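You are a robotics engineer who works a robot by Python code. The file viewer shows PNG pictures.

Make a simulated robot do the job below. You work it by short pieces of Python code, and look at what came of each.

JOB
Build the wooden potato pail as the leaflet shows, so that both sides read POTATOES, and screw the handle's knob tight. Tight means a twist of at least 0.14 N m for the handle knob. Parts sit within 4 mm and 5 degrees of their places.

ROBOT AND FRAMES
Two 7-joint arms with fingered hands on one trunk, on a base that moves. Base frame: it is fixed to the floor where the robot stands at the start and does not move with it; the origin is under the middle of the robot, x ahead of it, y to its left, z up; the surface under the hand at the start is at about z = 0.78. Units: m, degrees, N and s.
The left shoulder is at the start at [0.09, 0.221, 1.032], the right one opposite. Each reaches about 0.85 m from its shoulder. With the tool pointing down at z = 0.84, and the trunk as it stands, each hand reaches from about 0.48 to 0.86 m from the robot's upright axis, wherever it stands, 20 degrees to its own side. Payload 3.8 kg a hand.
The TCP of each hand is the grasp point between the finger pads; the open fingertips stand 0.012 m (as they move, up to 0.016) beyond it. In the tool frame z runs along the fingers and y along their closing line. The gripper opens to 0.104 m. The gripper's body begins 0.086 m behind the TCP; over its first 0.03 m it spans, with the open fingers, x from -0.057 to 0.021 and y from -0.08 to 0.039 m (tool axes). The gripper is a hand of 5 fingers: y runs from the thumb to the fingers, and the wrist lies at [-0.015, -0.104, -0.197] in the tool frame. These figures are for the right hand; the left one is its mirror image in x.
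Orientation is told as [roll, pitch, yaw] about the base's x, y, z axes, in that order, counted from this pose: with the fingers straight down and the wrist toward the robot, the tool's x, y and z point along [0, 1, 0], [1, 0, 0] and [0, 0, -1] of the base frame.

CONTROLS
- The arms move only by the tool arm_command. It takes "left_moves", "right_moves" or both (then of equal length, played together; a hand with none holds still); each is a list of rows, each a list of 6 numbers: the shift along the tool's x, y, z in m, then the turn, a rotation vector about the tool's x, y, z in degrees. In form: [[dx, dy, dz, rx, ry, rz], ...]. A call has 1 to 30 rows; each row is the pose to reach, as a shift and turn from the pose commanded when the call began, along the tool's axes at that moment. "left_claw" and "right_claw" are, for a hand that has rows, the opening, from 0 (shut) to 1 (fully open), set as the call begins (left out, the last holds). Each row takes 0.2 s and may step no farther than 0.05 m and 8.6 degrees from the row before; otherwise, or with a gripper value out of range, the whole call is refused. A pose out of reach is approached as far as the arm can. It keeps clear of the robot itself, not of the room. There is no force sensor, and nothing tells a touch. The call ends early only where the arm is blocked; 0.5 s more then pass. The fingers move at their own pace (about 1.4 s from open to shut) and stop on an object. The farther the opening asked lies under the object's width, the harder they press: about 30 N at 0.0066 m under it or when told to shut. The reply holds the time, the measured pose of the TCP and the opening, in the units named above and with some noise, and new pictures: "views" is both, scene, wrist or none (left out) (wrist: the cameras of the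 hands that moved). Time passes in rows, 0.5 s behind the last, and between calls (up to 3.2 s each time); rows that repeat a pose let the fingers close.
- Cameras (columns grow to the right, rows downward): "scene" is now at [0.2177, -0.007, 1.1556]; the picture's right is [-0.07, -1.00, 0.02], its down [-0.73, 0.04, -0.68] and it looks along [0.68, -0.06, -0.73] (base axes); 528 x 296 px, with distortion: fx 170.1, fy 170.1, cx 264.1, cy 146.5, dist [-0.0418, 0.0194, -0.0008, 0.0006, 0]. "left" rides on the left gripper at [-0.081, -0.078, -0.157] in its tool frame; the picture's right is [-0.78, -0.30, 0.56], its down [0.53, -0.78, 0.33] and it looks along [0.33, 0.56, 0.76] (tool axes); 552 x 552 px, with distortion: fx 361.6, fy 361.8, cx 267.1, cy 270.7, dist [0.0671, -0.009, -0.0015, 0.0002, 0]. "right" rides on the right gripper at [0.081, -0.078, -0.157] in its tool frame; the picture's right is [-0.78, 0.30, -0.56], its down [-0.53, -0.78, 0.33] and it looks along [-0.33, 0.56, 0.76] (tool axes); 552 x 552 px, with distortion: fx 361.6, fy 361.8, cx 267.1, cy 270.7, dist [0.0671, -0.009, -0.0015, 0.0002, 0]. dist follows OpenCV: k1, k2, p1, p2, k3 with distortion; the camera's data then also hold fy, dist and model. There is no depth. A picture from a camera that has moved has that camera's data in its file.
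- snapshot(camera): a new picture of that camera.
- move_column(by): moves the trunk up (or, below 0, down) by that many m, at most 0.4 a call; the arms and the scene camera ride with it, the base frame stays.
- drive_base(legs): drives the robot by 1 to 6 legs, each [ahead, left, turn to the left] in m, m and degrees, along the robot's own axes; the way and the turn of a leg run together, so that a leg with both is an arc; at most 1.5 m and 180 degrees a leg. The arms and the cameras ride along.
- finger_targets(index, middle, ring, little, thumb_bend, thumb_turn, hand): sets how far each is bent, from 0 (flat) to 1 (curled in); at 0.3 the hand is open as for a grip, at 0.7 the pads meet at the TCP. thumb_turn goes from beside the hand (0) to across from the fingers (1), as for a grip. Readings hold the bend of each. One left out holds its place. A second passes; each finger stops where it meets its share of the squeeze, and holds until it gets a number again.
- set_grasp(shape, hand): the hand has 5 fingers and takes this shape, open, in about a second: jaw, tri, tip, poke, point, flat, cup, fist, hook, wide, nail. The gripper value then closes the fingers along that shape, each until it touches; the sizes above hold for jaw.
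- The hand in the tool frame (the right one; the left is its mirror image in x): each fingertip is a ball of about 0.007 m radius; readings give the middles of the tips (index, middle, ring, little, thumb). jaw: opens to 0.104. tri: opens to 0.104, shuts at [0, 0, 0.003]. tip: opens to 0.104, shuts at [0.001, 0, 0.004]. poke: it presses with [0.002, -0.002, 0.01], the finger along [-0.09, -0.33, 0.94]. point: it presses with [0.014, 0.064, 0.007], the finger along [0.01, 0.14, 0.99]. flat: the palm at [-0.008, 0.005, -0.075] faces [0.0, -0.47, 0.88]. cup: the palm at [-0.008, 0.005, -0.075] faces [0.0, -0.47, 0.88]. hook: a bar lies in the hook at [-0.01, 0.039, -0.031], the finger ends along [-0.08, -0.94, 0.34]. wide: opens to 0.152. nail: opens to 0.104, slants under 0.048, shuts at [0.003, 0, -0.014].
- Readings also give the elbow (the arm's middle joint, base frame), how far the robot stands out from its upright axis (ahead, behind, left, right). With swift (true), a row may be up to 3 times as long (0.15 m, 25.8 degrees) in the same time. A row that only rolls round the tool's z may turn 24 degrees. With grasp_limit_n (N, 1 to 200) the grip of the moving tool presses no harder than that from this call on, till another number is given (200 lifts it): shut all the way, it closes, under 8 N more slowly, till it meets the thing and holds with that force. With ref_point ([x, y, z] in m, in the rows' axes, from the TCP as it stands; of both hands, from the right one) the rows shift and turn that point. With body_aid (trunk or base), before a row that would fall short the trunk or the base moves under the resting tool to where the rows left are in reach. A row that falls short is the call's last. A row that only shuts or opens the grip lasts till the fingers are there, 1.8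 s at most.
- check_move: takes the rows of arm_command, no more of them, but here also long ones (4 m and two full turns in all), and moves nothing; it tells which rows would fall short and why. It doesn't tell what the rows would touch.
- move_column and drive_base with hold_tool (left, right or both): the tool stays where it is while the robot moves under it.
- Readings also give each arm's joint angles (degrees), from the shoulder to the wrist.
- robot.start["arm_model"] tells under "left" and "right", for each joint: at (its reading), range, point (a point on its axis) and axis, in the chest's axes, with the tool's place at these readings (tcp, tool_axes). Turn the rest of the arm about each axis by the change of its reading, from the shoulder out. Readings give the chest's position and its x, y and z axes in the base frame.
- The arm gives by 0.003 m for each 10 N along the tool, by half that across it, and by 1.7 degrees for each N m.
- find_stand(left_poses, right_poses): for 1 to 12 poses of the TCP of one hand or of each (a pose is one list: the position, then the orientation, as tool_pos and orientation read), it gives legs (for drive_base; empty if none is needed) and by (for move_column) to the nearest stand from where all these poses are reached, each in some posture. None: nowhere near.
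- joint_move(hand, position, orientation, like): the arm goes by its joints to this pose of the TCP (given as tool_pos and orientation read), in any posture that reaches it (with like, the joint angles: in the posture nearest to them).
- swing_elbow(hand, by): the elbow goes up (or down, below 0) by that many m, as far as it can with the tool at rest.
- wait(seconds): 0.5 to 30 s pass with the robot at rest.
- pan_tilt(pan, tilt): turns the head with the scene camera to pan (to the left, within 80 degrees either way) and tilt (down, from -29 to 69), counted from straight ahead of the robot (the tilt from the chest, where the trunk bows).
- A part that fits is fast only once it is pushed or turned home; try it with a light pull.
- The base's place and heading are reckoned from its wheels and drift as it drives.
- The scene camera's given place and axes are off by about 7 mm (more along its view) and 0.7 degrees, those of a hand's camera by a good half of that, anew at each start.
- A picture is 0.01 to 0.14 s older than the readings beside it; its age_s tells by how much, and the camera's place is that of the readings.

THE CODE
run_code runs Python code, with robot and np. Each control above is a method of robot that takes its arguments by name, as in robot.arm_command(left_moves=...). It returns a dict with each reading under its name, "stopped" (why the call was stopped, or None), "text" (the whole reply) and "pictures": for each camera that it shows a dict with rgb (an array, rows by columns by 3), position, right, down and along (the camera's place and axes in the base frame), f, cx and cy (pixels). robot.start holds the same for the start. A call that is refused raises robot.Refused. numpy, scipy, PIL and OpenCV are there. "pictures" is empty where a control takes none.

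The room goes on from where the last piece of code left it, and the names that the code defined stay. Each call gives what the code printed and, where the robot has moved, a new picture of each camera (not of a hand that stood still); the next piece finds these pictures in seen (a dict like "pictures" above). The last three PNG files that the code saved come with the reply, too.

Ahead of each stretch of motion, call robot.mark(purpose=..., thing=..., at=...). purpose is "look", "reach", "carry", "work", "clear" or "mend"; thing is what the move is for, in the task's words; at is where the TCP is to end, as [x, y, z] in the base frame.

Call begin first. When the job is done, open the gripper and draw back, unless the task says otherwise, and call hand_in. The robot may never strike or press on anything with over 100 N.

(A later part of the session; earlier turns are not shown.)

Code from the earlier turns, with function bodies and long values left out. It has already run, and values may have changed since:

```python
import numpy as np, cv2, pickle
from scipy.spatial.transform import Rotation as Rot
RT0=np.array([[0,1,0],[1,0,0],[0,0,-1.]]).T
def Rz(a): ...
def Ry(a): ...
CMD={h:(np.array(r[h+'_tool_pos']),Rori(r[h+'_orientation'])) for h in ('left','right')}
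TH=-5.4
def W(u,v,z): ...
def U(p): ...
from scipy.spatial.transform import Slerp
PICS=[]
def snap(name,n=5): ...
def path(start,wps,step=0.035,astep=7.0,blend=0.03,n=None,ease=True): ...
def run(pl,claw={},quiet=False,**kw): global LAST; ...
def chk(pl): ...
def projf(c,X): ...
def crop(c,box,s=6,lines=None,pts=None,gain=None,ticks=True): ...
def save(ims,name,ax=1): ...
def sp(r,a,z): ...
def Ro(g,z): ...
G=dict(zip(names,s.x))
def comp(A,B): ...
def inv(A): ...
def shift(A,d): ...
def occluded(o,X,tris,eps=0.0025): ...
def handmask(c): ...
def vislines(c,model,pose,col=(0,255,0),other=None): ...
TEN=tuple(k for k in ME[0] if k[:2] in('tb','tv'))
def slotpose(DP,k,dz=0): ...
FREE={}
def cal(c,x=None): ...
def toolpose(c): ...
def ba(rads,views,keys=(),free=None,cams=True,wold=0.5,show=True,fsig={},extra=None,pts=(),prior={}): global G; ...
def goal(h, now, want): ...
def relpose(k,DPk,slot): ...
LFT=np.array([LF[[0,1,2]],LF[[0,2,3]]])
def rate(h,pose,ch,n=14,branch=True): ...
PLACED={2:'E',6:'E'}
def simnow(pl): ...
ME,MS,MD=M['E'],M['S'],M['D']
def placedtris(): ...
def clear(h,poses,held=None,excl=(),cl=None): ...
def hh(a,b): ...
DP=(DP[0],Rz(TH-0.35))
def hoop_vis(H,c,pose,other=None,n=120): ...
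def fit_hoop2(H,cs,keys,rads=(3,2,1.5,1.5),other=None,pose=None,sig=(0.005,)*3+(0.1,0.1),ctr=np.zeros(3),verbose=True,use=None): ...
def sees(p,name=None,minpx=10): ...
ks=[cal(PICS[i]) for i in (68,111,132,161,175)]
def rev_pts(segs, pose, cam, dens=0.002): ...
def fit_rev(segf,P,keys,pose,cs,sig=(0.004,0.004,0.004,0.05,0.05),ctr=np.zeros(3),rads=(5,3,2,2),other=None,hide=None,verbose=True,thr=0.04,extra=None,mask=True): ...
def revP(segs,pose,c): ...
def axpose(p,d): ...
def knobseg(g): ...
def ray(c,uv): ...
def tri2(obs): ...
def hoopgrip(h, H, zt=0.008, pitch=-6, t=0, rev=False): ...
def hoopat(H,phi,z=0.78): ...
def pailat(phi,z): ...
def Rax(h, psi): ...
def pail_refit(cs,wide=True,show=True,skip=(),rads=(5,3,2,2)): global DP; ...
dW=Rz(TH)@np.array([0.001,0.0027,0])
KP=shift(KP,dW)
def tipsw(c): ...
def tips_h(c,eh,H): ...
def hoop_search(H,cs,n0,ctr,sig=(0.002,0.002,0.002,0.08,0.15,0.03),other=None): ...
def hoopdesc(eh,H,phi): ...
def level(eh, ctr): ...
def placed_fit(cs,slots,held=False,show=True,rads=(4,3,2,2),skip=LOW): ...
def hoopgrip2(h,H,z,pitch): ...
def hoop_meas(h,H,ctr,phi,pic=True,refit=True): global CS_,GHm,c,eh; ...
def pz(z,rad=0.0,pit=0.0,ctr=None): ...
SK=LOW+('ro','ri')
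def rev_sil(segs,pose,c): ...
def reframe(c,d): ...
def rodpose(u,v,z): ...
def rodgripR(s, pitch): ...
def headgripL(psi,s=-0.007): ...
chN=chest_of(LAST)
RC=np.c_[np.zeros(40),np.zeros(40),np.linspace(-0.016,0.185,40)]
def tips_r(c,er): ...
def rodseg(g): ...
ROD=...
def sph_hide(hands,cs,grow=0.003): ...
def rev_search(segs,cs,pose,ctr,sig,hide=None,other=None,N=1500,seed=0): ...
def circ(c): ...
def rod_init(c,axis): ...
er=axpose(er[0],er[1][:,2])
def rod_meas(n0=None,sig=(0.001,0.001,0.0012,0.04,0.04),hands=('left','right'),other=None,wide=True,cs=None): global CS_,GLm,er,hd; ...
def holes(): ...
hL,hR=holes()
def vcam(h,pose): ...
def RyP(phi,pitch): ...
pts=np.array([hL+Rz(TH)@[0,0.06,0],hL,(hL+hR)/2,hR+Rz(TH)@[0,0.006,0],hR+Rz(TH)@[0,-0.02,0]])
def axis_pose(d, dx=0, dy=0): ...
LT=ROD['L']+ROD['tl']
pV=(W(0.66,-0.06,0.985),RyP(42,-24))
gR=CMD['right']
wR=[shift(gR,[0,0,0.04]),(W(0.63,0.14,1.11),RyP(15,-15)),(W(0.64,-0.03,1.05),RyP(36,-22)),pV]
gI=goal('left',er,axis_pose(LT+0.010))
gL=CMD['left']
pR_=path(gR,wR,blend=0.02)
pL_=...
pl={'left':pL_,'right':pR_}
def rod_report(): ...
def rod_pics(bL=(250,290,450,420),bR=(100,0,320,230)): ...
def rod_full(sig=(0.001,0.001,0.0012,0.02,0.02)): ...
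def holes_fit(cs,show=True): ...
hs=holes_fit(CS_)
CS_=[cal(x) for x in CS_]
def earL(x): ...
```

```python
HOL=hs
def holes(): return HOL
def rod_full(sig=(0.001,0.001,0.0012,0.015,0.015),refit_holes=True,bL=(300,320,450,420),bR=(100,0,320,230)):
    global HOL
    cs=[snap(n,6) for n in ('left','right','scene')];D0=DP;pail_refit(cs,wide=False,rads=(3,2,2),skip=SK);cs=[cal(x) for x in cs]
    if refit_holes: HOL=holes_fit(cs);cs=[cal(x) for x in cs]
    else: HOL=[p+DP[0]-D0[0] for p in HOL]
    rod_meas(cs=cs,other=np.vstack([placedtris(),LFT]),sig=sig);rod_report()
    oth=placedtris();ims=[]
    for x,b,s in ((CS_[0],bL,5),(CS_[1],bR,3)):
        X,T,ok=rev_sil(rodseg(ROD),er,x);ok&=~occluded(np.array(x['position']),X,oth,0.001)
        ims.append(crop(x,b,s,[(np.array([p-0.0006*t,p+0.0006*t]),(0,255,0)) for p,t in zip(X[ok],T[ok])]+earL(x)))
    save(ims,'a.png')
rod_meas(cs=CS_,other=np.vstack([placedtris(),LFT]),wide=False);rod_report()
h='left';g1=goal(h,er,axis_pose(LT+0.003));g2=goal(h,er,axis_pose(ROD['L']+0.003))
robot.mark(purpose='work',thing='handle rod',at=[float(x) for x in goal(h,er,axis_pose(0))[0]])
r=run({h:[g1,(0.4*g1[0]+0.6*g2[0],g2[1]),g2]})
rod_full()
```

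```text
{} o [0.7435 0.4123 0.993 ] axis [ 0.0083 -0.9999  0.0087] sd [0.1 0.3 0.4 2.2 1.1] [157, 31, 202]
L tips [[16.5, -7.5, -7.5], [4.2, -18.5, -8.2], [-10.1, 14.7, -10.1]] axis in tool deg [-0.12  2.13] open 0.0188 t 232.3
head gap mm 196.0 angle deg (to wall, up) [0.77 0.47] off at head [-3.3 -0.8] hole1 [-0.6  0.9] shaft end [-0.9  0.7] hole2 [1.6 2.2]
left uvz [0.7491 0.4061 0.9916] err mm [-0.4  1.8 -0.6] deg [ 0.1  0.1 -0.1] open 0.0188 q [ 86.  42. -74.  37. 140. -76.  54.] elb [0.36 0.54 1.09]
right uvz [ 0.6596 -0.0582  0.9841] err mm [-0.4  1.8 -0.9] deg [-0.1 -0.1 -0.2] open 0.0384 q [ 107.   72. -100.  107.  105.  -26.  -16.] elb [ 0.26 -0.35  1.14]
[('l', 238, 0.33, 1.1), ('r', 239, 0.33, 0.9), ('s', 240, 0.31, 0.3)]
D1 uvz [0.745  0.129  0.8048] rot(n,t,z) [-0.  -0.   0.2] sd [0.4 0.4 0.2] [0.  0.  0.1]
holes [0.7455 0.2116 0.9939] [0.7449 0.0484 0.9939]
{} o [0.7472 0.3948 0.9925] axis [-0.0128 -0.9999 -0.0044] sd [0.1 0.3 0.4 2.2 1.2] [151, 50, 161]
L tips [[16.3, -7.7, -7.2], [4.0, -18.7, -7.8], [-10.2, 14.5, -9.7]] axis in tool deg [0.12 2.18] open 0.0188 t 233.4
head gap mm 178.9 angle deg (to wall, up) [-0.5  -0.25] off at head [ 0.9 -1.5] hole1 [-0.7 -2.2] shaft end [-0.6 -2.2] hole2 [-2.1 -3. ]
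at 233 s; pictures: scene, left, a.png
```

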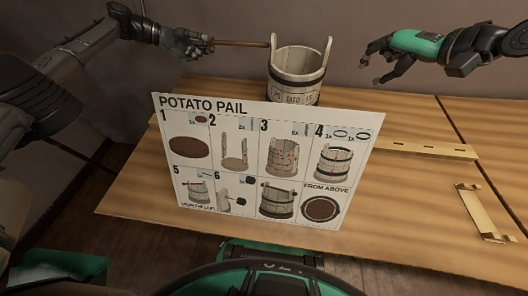

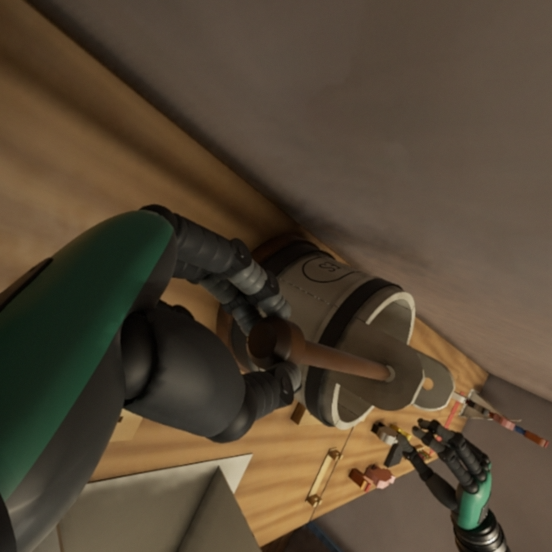

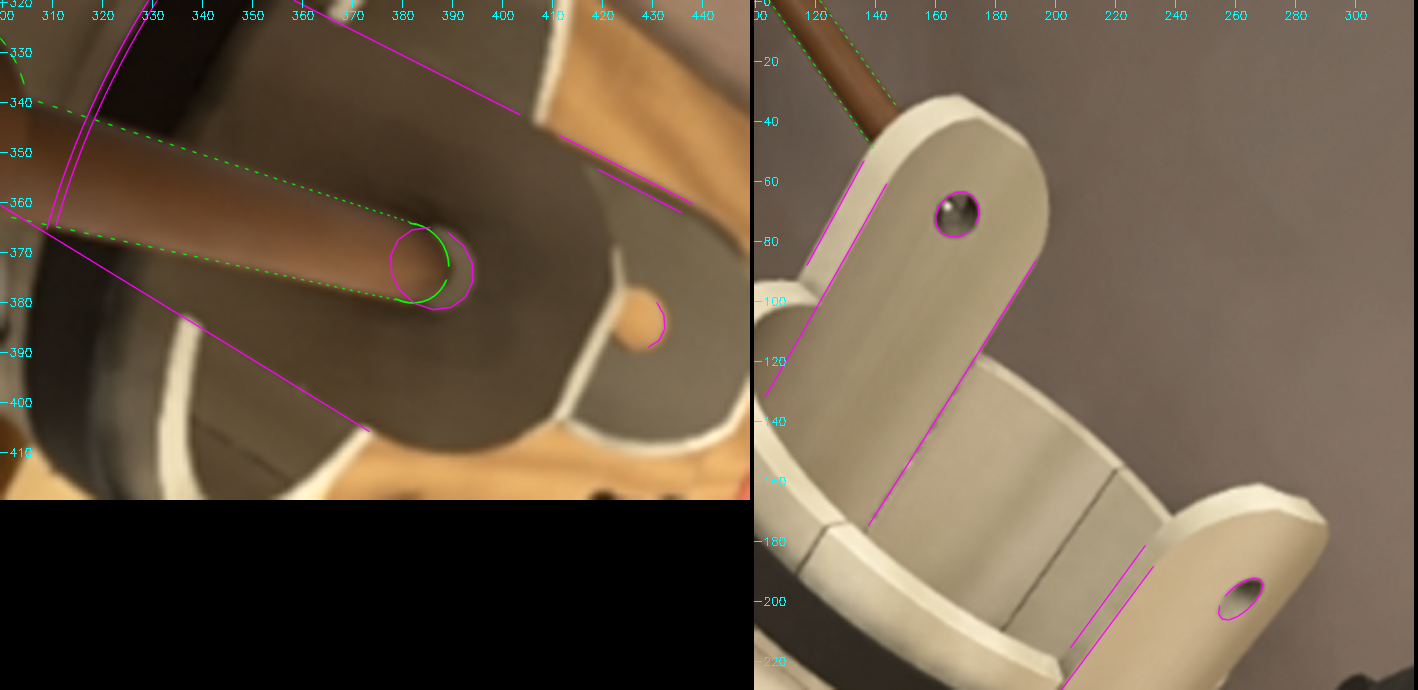

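```python
g1=goal(h,er,axis_pose(ROD['L']+0.0025,0,0.0002))
r=run({h:[g1,g1]})
rod_full()
```

```text
left uvz [0.7472 0.4058 0.9942] err mm [-1.3  3.1  0.3] deg [-0.1  0.1 -0. ] open 0.0188 q [ 86.  44. -74.  40. 140. -75.  55.] elb [0.36 0.54 1.09]
right uvz [ 0.6594 -0.058   0.9844] err mm [-0.6  2.  -0.6] deg [-0.2 -0.2 -0.2] open 0.0384 q [ 107.   72. -100.  107.  106.  -26.  -16.] elb [ 0.26 -0.35  1.14]
[('l', 241, 0.3, 0.9), ('r', 242, 0.31, 0.7), ('s', 243, 0.33, 0.3)]
D1 uvz [0.7452 0.129  0.8048] rot(n,t,z) [-0.  -0.   0.1] sd [0.4 0.4 0.2] [0.  0.  0.1]
holes [0.7455 0.2115 0.9939] [0.7449 0.0484 0.994 ]
{} o [0.7464 0.394  0.9958] axis [-0.0073 -1.     -0.0018] sd [0.1 0.3 0.4 1.9 1.1] [151, 53, 160]
L tips [[16.2, -7.9, -7.1], [3.9, -18.9, -7.7], [-10.4, 14.3, -9.7]] axis in tool deg [0.37 2.3 ] open 0.0188 t 233.8
head gap mm 178.2 angle deg (to wall, up) [-0.2  -0.13] off at head [0.2 2. ] hole1 [-0.4  1.6] shaft end [-0.4  1.6] hole2 [-1.   1.2]
at 234 s; pictures: scene, a.png
```

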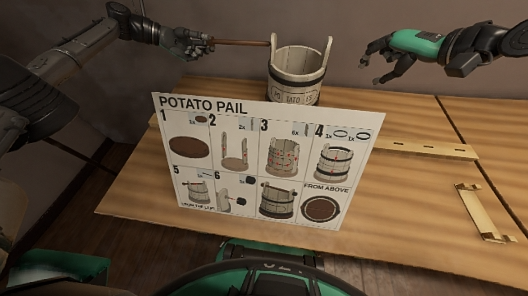

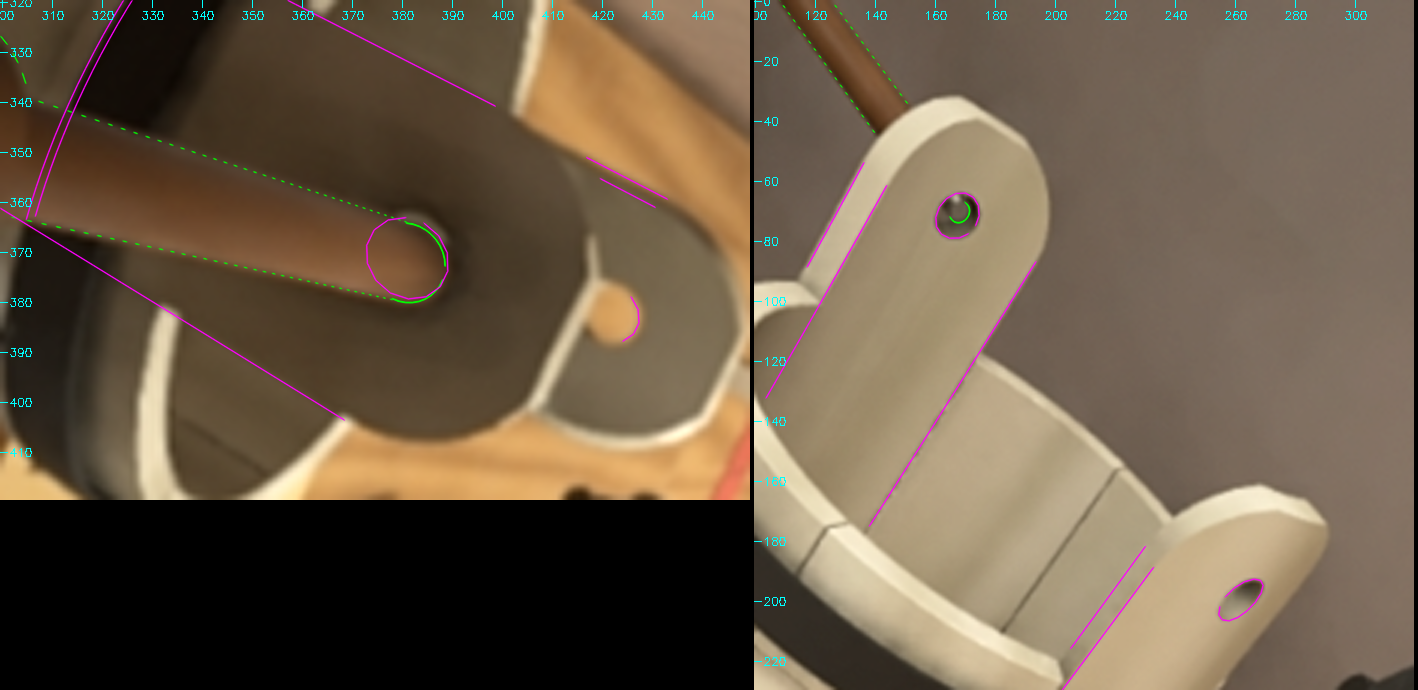

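```python
gs_=[goal(h,er,axis_pose(ROD['L']+d,0,0.0004)) for d in (0.002,-0.001,-0.004,-0.008)]
r=run({h:gs_})
rod_full()
```

```text
left uvz [0.7474 0.3925 0.9929] err mm [-0.9  1.2  0.6] deg [0.1 0.2 0.1] open 0.0188 q [ 85.  45. -73.  44. 140. -72.  56.] elb [0.35 0.55 1.09]
right uvz [ 0.6595 -0.0582  0.9843] err mm [-0.5  1.8 -0.7] deg [-0.2 -0.2 -0.2] open 0.0384 q [ 107.   72. -100.  107.  106.  -26.  -16.] elb [ 0.26 -0.35  1.14]
[('l', 244, 0.28, 1.0), ('r', 245, 0.33, 0.8), ('s', 246, 0.32, 0.2)]
D1 uvz [0.7453 0.129  0.8047] rot(n,t,z) [-0. -0.  0.] sd [0.4 0.4 0.2] [0.  0.  0.1]
holes [0.7458 0.2102 0.9938] [0.745  0.0482 0.9939]
{} o [0.747  0.3817 0.994 ] axis [-0.005  -1.     -0.0036] sd [0.1 0.3 0.4 2.6 1.4] [111, 62, 165]
L tips [[16.0, -8.5, -6.3], [3.6, -19.5, -6.7], [-10.6, 13.7, -8.8]] axis in tool deg [0.67 2.25] open 0.0188 t 234.9
head gap mm 167.2 angle deg (to wall, up) [ 0.01 -0.23] off at head [0.3 0.3] hole1 [ 0.4 -0.4] shaft end [ 0.4 -0.4] hole2 [ 0.4 -1.1]
at 235 s; pictures: scene, left, a.png
```

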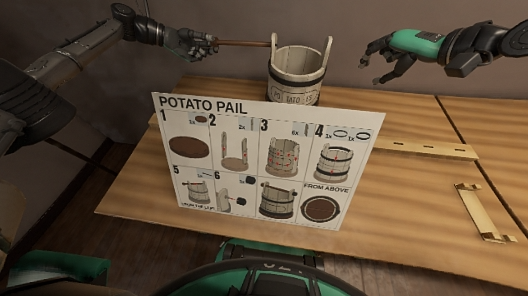

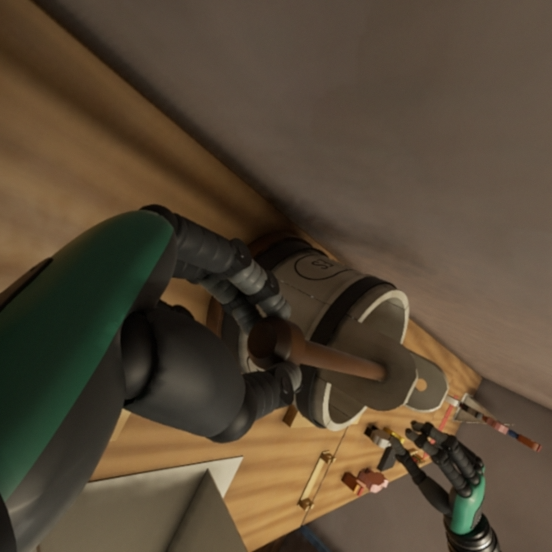

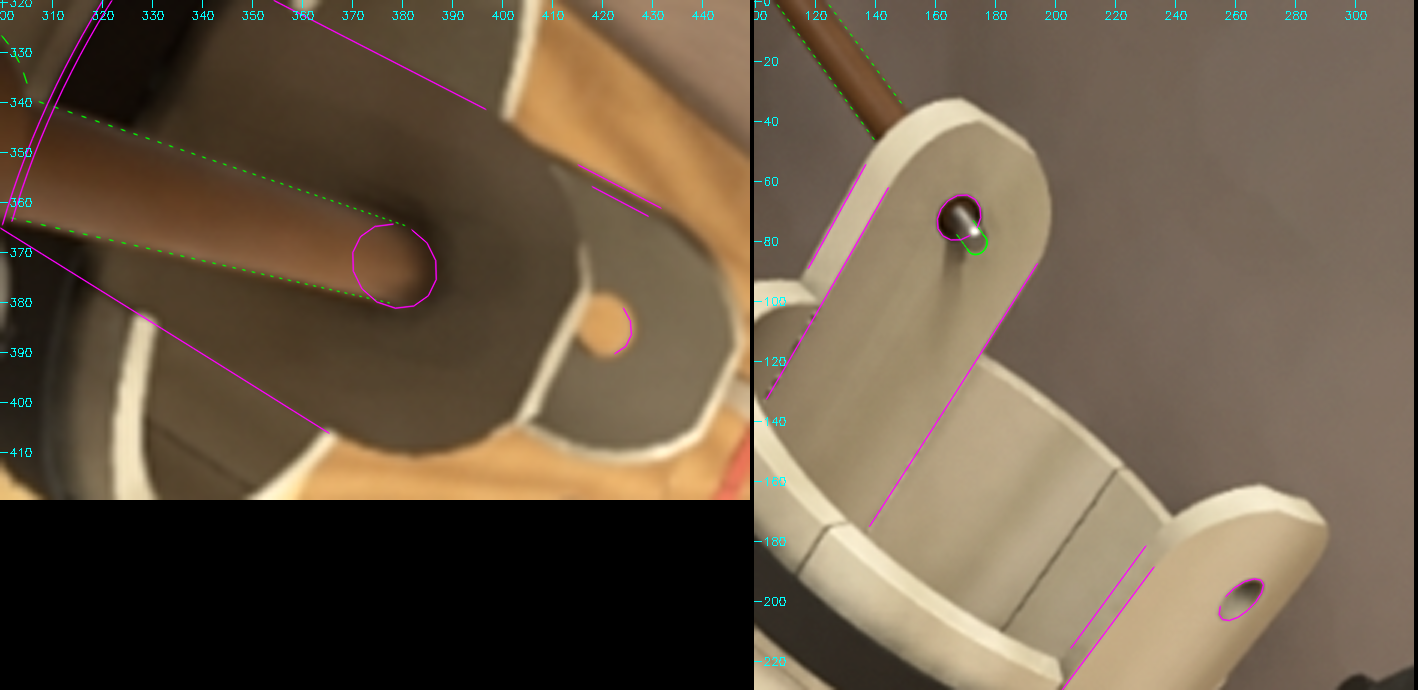

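```python
x=CS_[1];X,T,ok=rev_sil(rodseg(ROD),er,x)
L=[(np.array([p-0.0006*t,p+0.0006*t]),(0,255,0)) for p,t in zip(X[ok],T[ok])]
save([crop(x,(150,55,190,95),16,L+earL(x)),crop(x,(150,55,190,95),16)],'a.png')
save([crop(CS_[2],(200,25,300,65),14,revP(rodseg(ROD),er,CS_[2])),crop(CS_[2],(200,25,300,65),14)],'b.png',0)
```

```text
at 235 s; pictures: a.png, b.png
```

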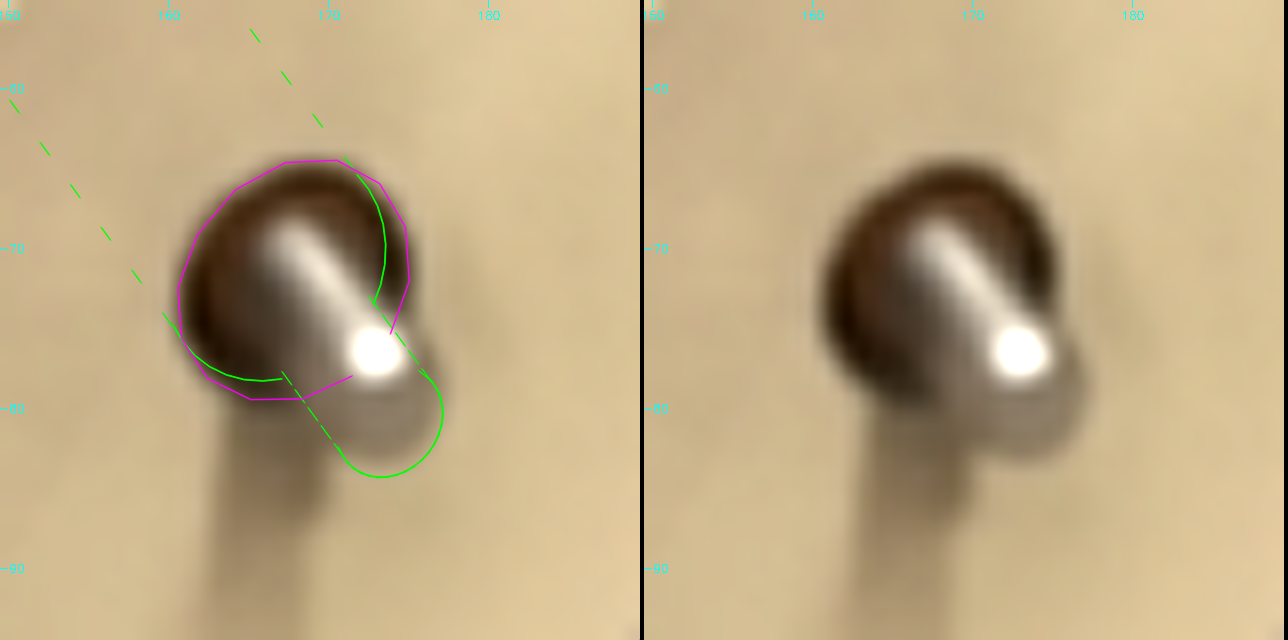

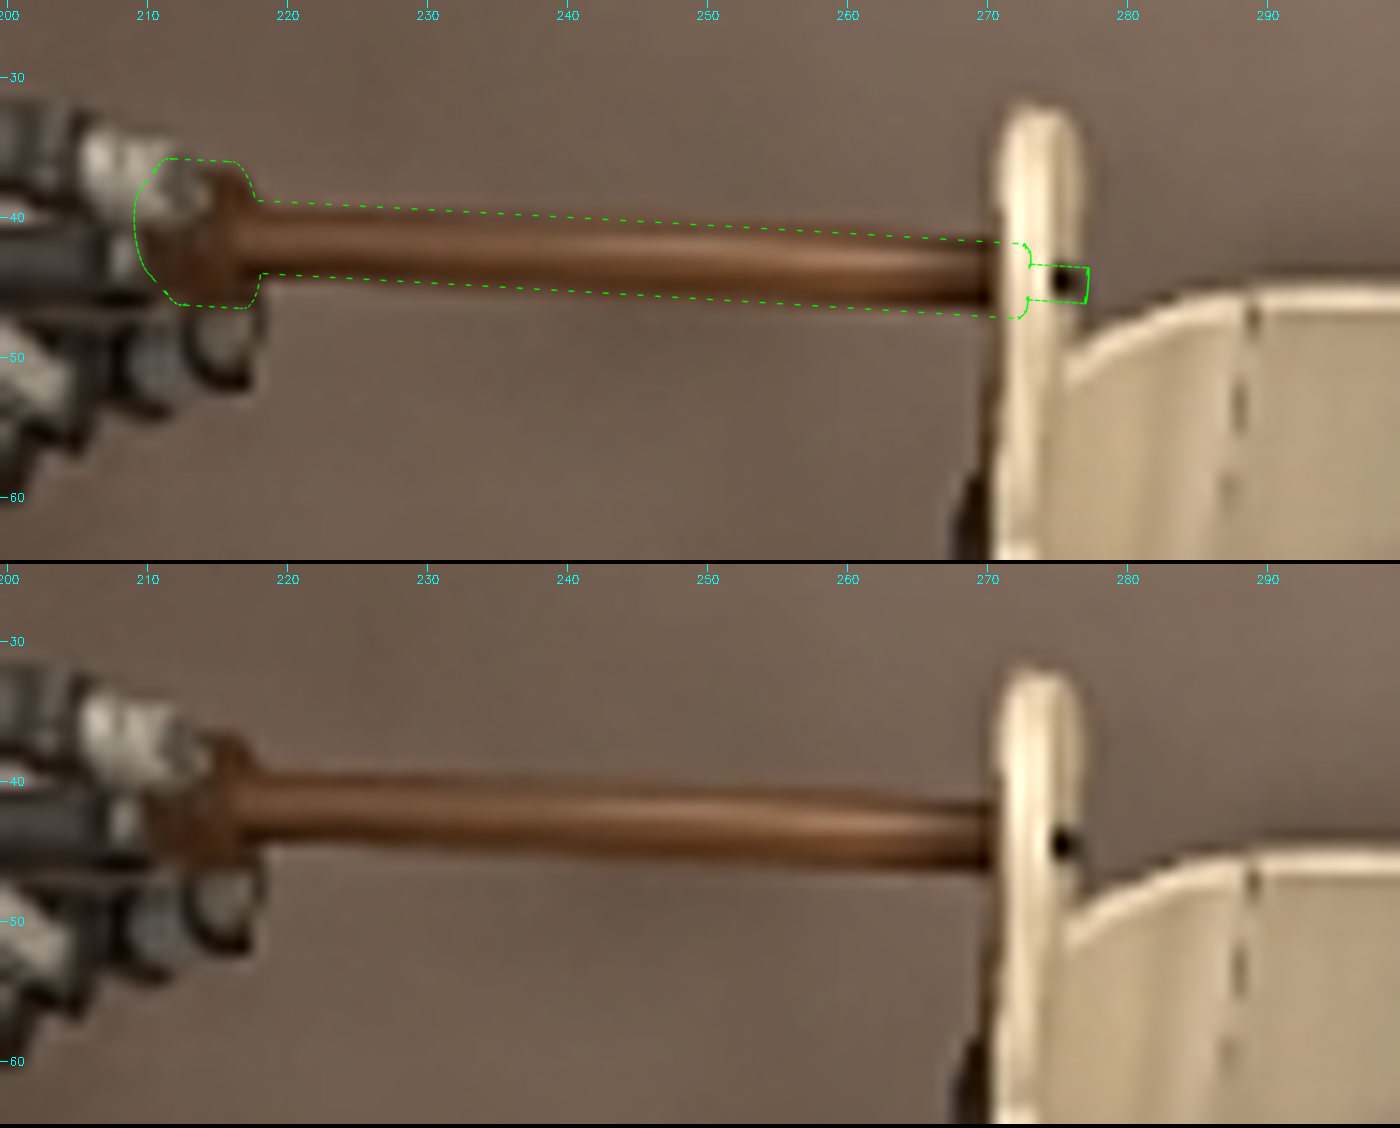

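```python
HOL=[HOL[0]+Rz(TH)@[-0.0002,0.0008,0],HOL[1]]
g=goal(h,er,axis_pose(0.045,0,0.0002))
pl={h:path(CMD[h],[goal(h,er,axis_pose(0.15,0,0.0002)),g],step=0.014,blend=0.002)};simnow(pl)
r=run(pl)
rod_full(bL=(240,290,450,420),bR=(110,10,320,230))
```

```text
left 11 err 0.0001 q [84, 43, -76, 61, 136, -55, 68] elbow [0.36 0.54 1.08] arm clr (0.068, 10) hand clr (0.192, 10) margin (24, 5, 0)
left uvz [0.7464 0.2724 0.9929] err mm [-0.7  2.6  0.7] deg [-0.1  0.1  0.1] open 0.0188 q [ 83.  43. -73.  62. 134. -55.  69.] elb [0.35 0.55 1.07]
right uvz [ 0.6595 -0.0581  0.9843] err mm [-0.5  1.9 -0.7] deg [-0.2 -0.2 -0.2] open 0.0384 q [ 107.   72. -100.  107.  105.  -26.  -16.] elb [ 0.26 -0.35  1.14]
[('l', 247, 0.31, 0.9), ('r', 248, 0.42, 0.7), ('s', 249, 0.43, 0.3)]
D1 uvz [0.7449 0.1291 0.8049] rot(n,t,z) [-0. -0.  0.] sd [0.4 0.4 0.2] [0.  0.  0.1]
holes [0.7449 0.2087 0.994 ] [0.7449 0.0483 0.9941]
{} o [0.7451 0.26   0.9937] axis [-0.0016 -1.      0.0082] sd [0.2 0.2 0.2 1.4 1.3] [95, 122, 199]
L tips [[16.4, -7.6, -6.8], [4.1, -18.6, -7.3], [-10.1, 14.6, -9.3]] axis in tool deg [0.41 2.13] open 0.0188 t 237.6
head gap mm 46.9 angle deg (to wall, up) [-0.1   0.46] off at head [ 0.3 -0.3] hole1 [0.2 0.1] shaft end [-0.1  1.1] hole2 [-0.1  1.4]
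at 238 s; pictures: scene, left, a.png
```

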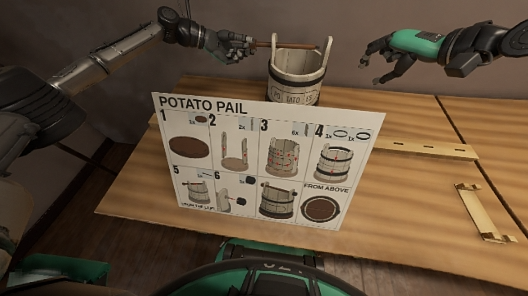

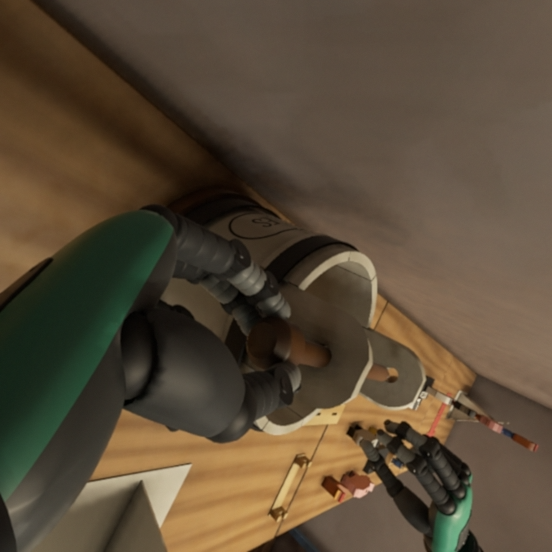

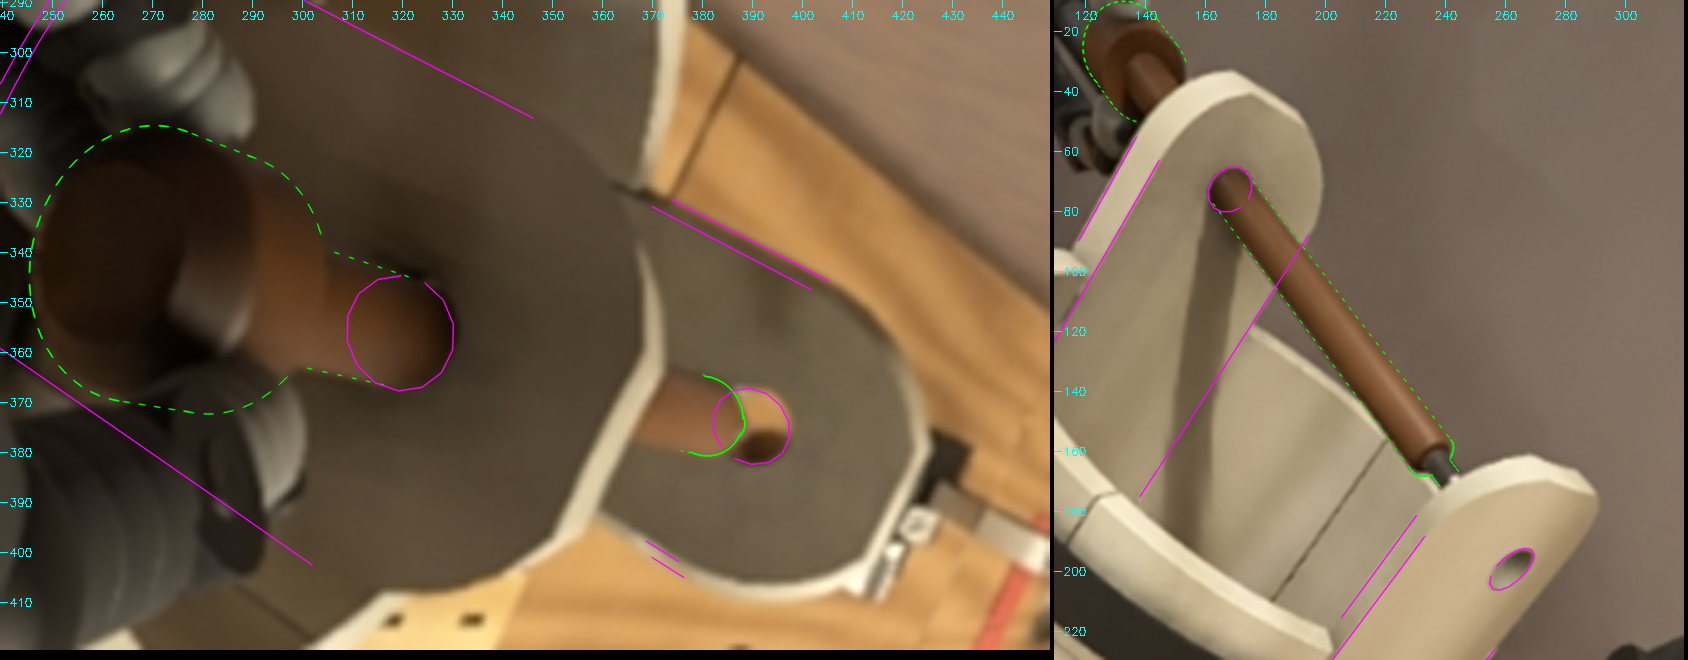

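```python
gap=lambda: -(axis_pose(0)[1].T@(er[0]-axis_pose(0)[0]))[2]
d0=gap();rows=[goal(h,er,axis_pose(d0-x)) for x in (0.006,0.016,0.024,0.029)]
r=run({h:rows})
rod_full(bL=(240,290,450,420),bR=(110,10,320,230))
```

```text
left uvz [0.7452 0.244  0.993 ] err mm [-1.5  3.1  0.4] deg [-0.1  0.1 -0. ] open 0.0188 q [ 83.  42. -74.  65. 132. -52.  73.] elb [0.36 0.54 1.07]
right uvz [ 0.6595 -0.0581  0.9843] err mm [-0.5  1.9 -0.7] deg [-0.2 -0.2 -0.2] open 0.0384 q [ 107.   72. -100.  107.  105.  -26.  -16.] elb [ 0.26 -0.35  1.14]
[('l', 250, 0.28, 0.8), ('r', 251, 0.44, 0.9), ('s', 252, 0.41, 0.3)]
D1 uvz [0.7449 0.129  0.8047] rot(n,t,z) [-0.  -0.   0.1] sd [0.4 0.4 0.2] [0.  0.  0.1]
holes [0.7448 0.2065 0.9936] [0.7449 0.0483 0.994 ]
{} o [0.7441 0.2312 0.9936] axis [-0.0012 -1.      0.0008] sd [0.1 0.2 0.3 1.7 1.1] [100, 101, 160]
L tips [[16.4, -7.7, -7.4], [4.0, -18.7, -7.9], [-10.2, 14.5, -9.8]] axis in tool deg [0.34 2.03] open 0.0188 t 238.6
head gap mm 20.4 angle deg (to wall, up) [-0.09 -0.07] off at head [-0.7  0. ] hole1 [-0.7  0. ] shaft end [-1.  -0.2] hole2 [-1.  -0.2]
at 239 s; pictures: scene, left, a.png
```

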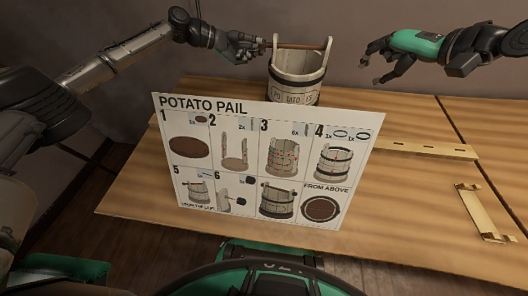

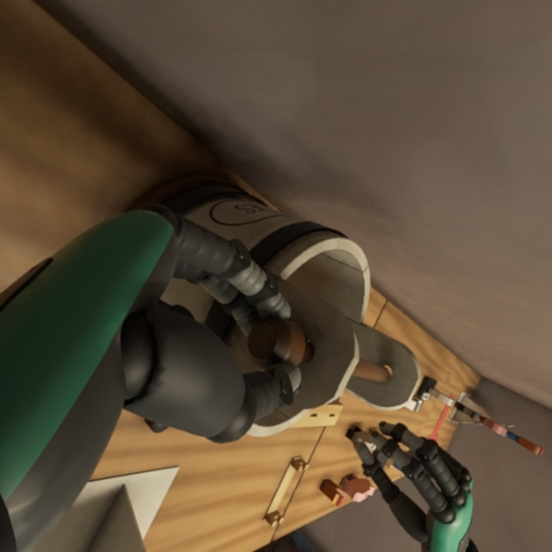

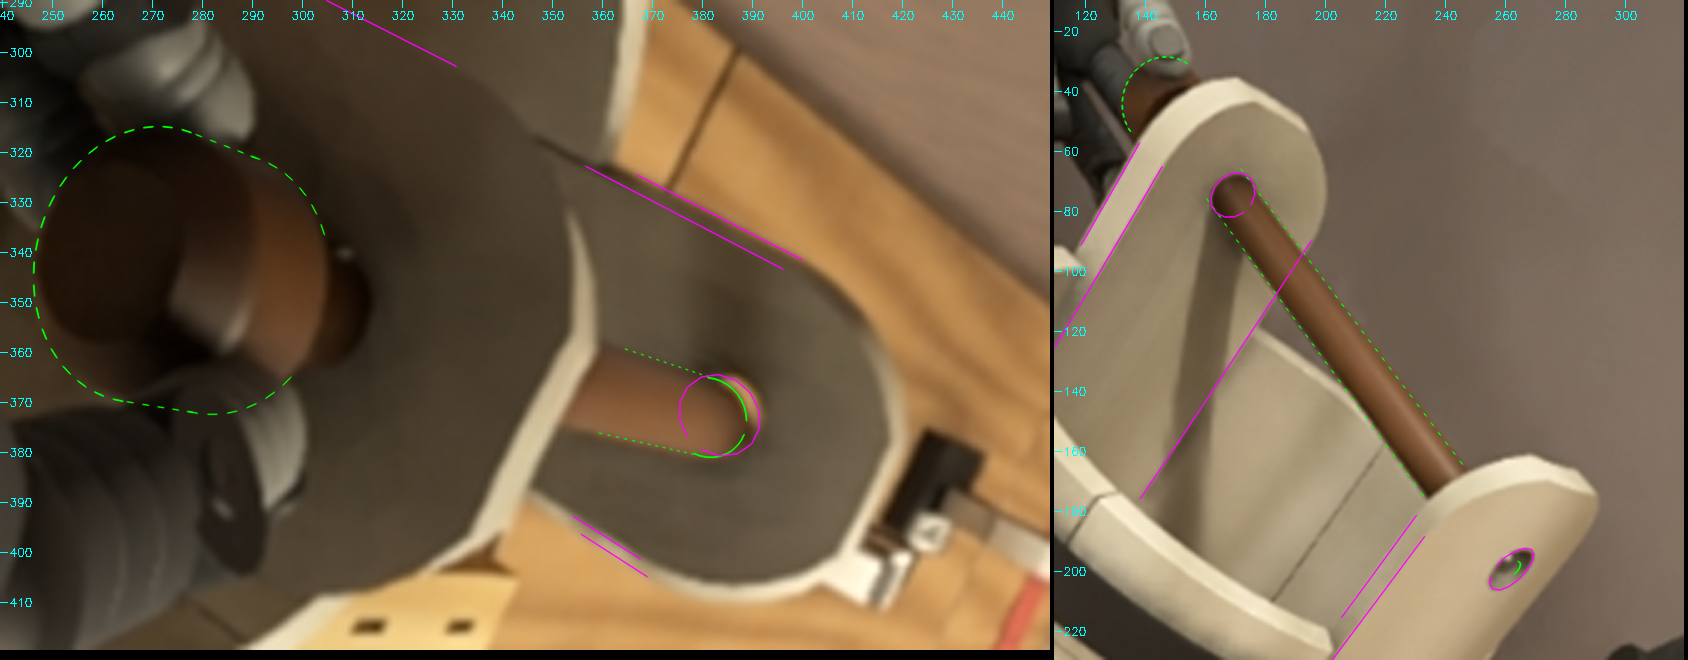

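```python
d0=gap();vL0=0.2115
rows=[goal(h,er,axis_pose(d0-x,0.0002,0)) for x in (0.001,0.004,0.007,0.010,0.013,0.0155)]
r=run({h:rows})
rod_full(bL=(240,290,450,420),bR=(110,10,320,230));relpose('p6',DP,6);relpose('p2',DP,2)
```

```text
left uvz [0.7462 0.2269 0.9928] err mm [-1.5  1.5  0.2] deg [ 0.   0.1 -0.1] open 0.0188 q [ 85.  41. -77.  66. 133. -50.  74.] elb [0.37 0.53 1.08]
right uvz [ 0.6595 -0.0582  0.9841] err mm [-0.5  1.8 -0.9] deg [-0.1 -0.1 -0.2] open 0.0384 q [ 107.   72. -100.  107.  105.  -26.  -16.] elb [ 0.25 -0.35  1.14]
[('l', 253, 0.25, 0.9), ('r', 254, 0.43, 0.8), ('s', 255, 0.43, 0.2)]
D1 uvz [0.7452 0.1294 0.8048] rot(n,t,z) [-0.  -0.   0.1] sd [0.4 0.4 0.2] [0.  0.  0.1]
holes [0.7452 0.2065 0.9937] [0.7447 0.0481 0.9942]
{} o [0.7468 0.2144 0.9932] axis [-0.0225 -0.9997  0.005 ] sd [0.2 0.2 0.3 1.8 1.7] [77, 121, 177]
L tips [[14.2, -7.1, -7.4], [1.8, -18.1, -7.7], [-12.5, 15.1, -9.2]] axis in tool deg [1.09 1.14] open 0.0188 t 240.1
head gap mm 3.7 angle deg (to wall, up) [-1.11  0.13] off at head [ 1.5 -0.5] hole1 [ 1.4 -0.5] shaft end [-1.8 -0.1] hole2 [-1.8 -0.1]
p6 tip in slot frame mm [ -0.1   0.  -12.3] shoulder [ 0.2  0.  -0.1] rot [-0.1  1.3 -0.2]
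p2 tip in slot frame mm [  0.1   0.1 -12.2] shoulder [ 0.1  0.2 -0.1] rot [-0.2 -0.  -0.4]
at 240 s; pictures: scene, left, a.png
```

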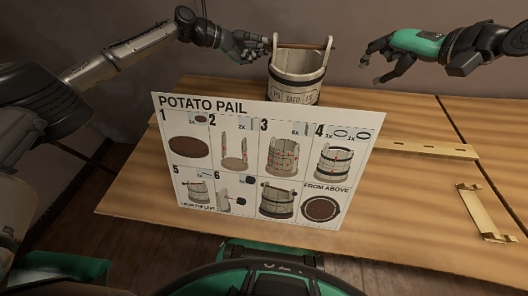

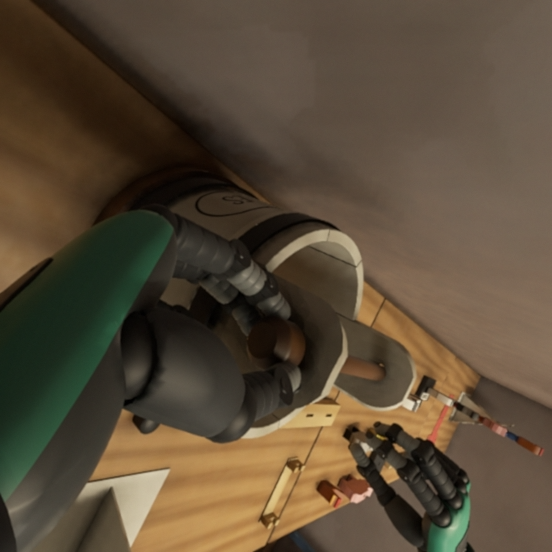

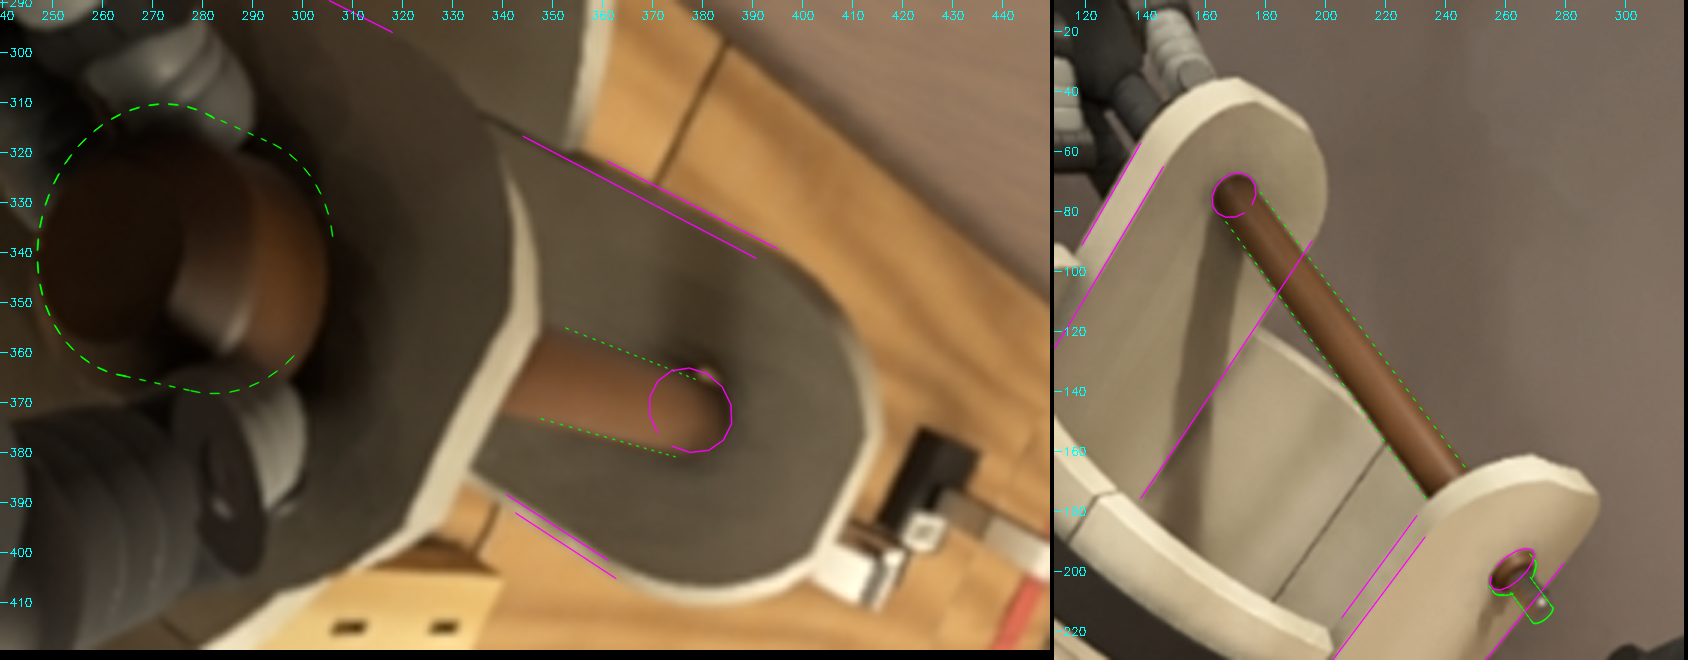

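```python
x=CS_[1];erH=axis_pose(0.0037)
def knobseg(g): return [(0,g['r'],g['h'],g['r'],8),(g['h'],g['r'],g['h']+g['d'],g['cr'],2)]
kv=[c_ for c_ in (cal(PICS[i]) for i in range(186,len(PICS))) if c_['name']!='scene']
KPp=KP[0]+[0,0,0.01]
def vis_k(c_):
    d=KPp-c_['position'];q=projf(c_,KPp)
    return d@c_['along']>0.7*np.linalg.norm(d) and 25<q[0]<527 and 25<q[1]<527 and not handmask(c_)[int(q[1]),int(q[0])] and not occluded(np.array(c_['position']),KPp[None],np.vstack([LFT,placedtris()]))[0]
kv=[c_ for c_ in kv if vis_k(c_) and c_['id']>=190];print([(c_['id'],c_['name']) for c_ in kv])
kv=[c_ for c_ in kv if c_['id'] in (193,195,197,212,215,221,224,247)] or kv[:5]
KN=dict(r=0.0137,h=0.015,d=0.005,cr=0.008)
KN,KP=fit_rev(knobseg,KN,list(KN),KP,kv,sig=(0.003,0.003,0.0002,0.001,0.001))
KN2,_=fit_rev(knobseg,KN,list(KN),shift(KP,-dW),ks,sig=(0.003,0.003,0.0002,0.001,0.001))
save([crop(k,tuple(np.r_[projf(k,KPp)-22,projf(k,KPp)+22]),6,revP(knobseg(KN),KP,k)) for k in kv[:6]],'b.png')
save([crop(x,(240,180,290,230),14,revP(rodseg(ROD),erH,x)),crop(x,(240,180,290,230),14)],'a.png')
```

```text
[(193, 'right'), (194, 'right'), (195, 'right'), (197, 'right'), (220, 'right'), (222, 'right'), (223, 'left'), (250, 'left'), (253, 'left')]
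{'r': 0.0141, 'h': 0.0166, 'd': 0.0049, 'cr': 0.0095} o [0.5677 0.0768 0.7799] axis [-0. -0.  1.] sd [0.2 0.5 0.6 0.6 0.6 0.6 0.2 1.  1. ] [70, 72, 74]
{'r': 0.0139, 'h': 0.0176, 'd': 0.0038, 'cr': 0.0111} o [0.5674 0.074  0.78  ] axis [ 0. -0.  1.] sd [0.1 0.3 1.5 1.3 0.1 0.1 0.2 1.  1. ] [75, 74, 46, 62, 74]
at 240 s; pictures: b.png, a.png
```

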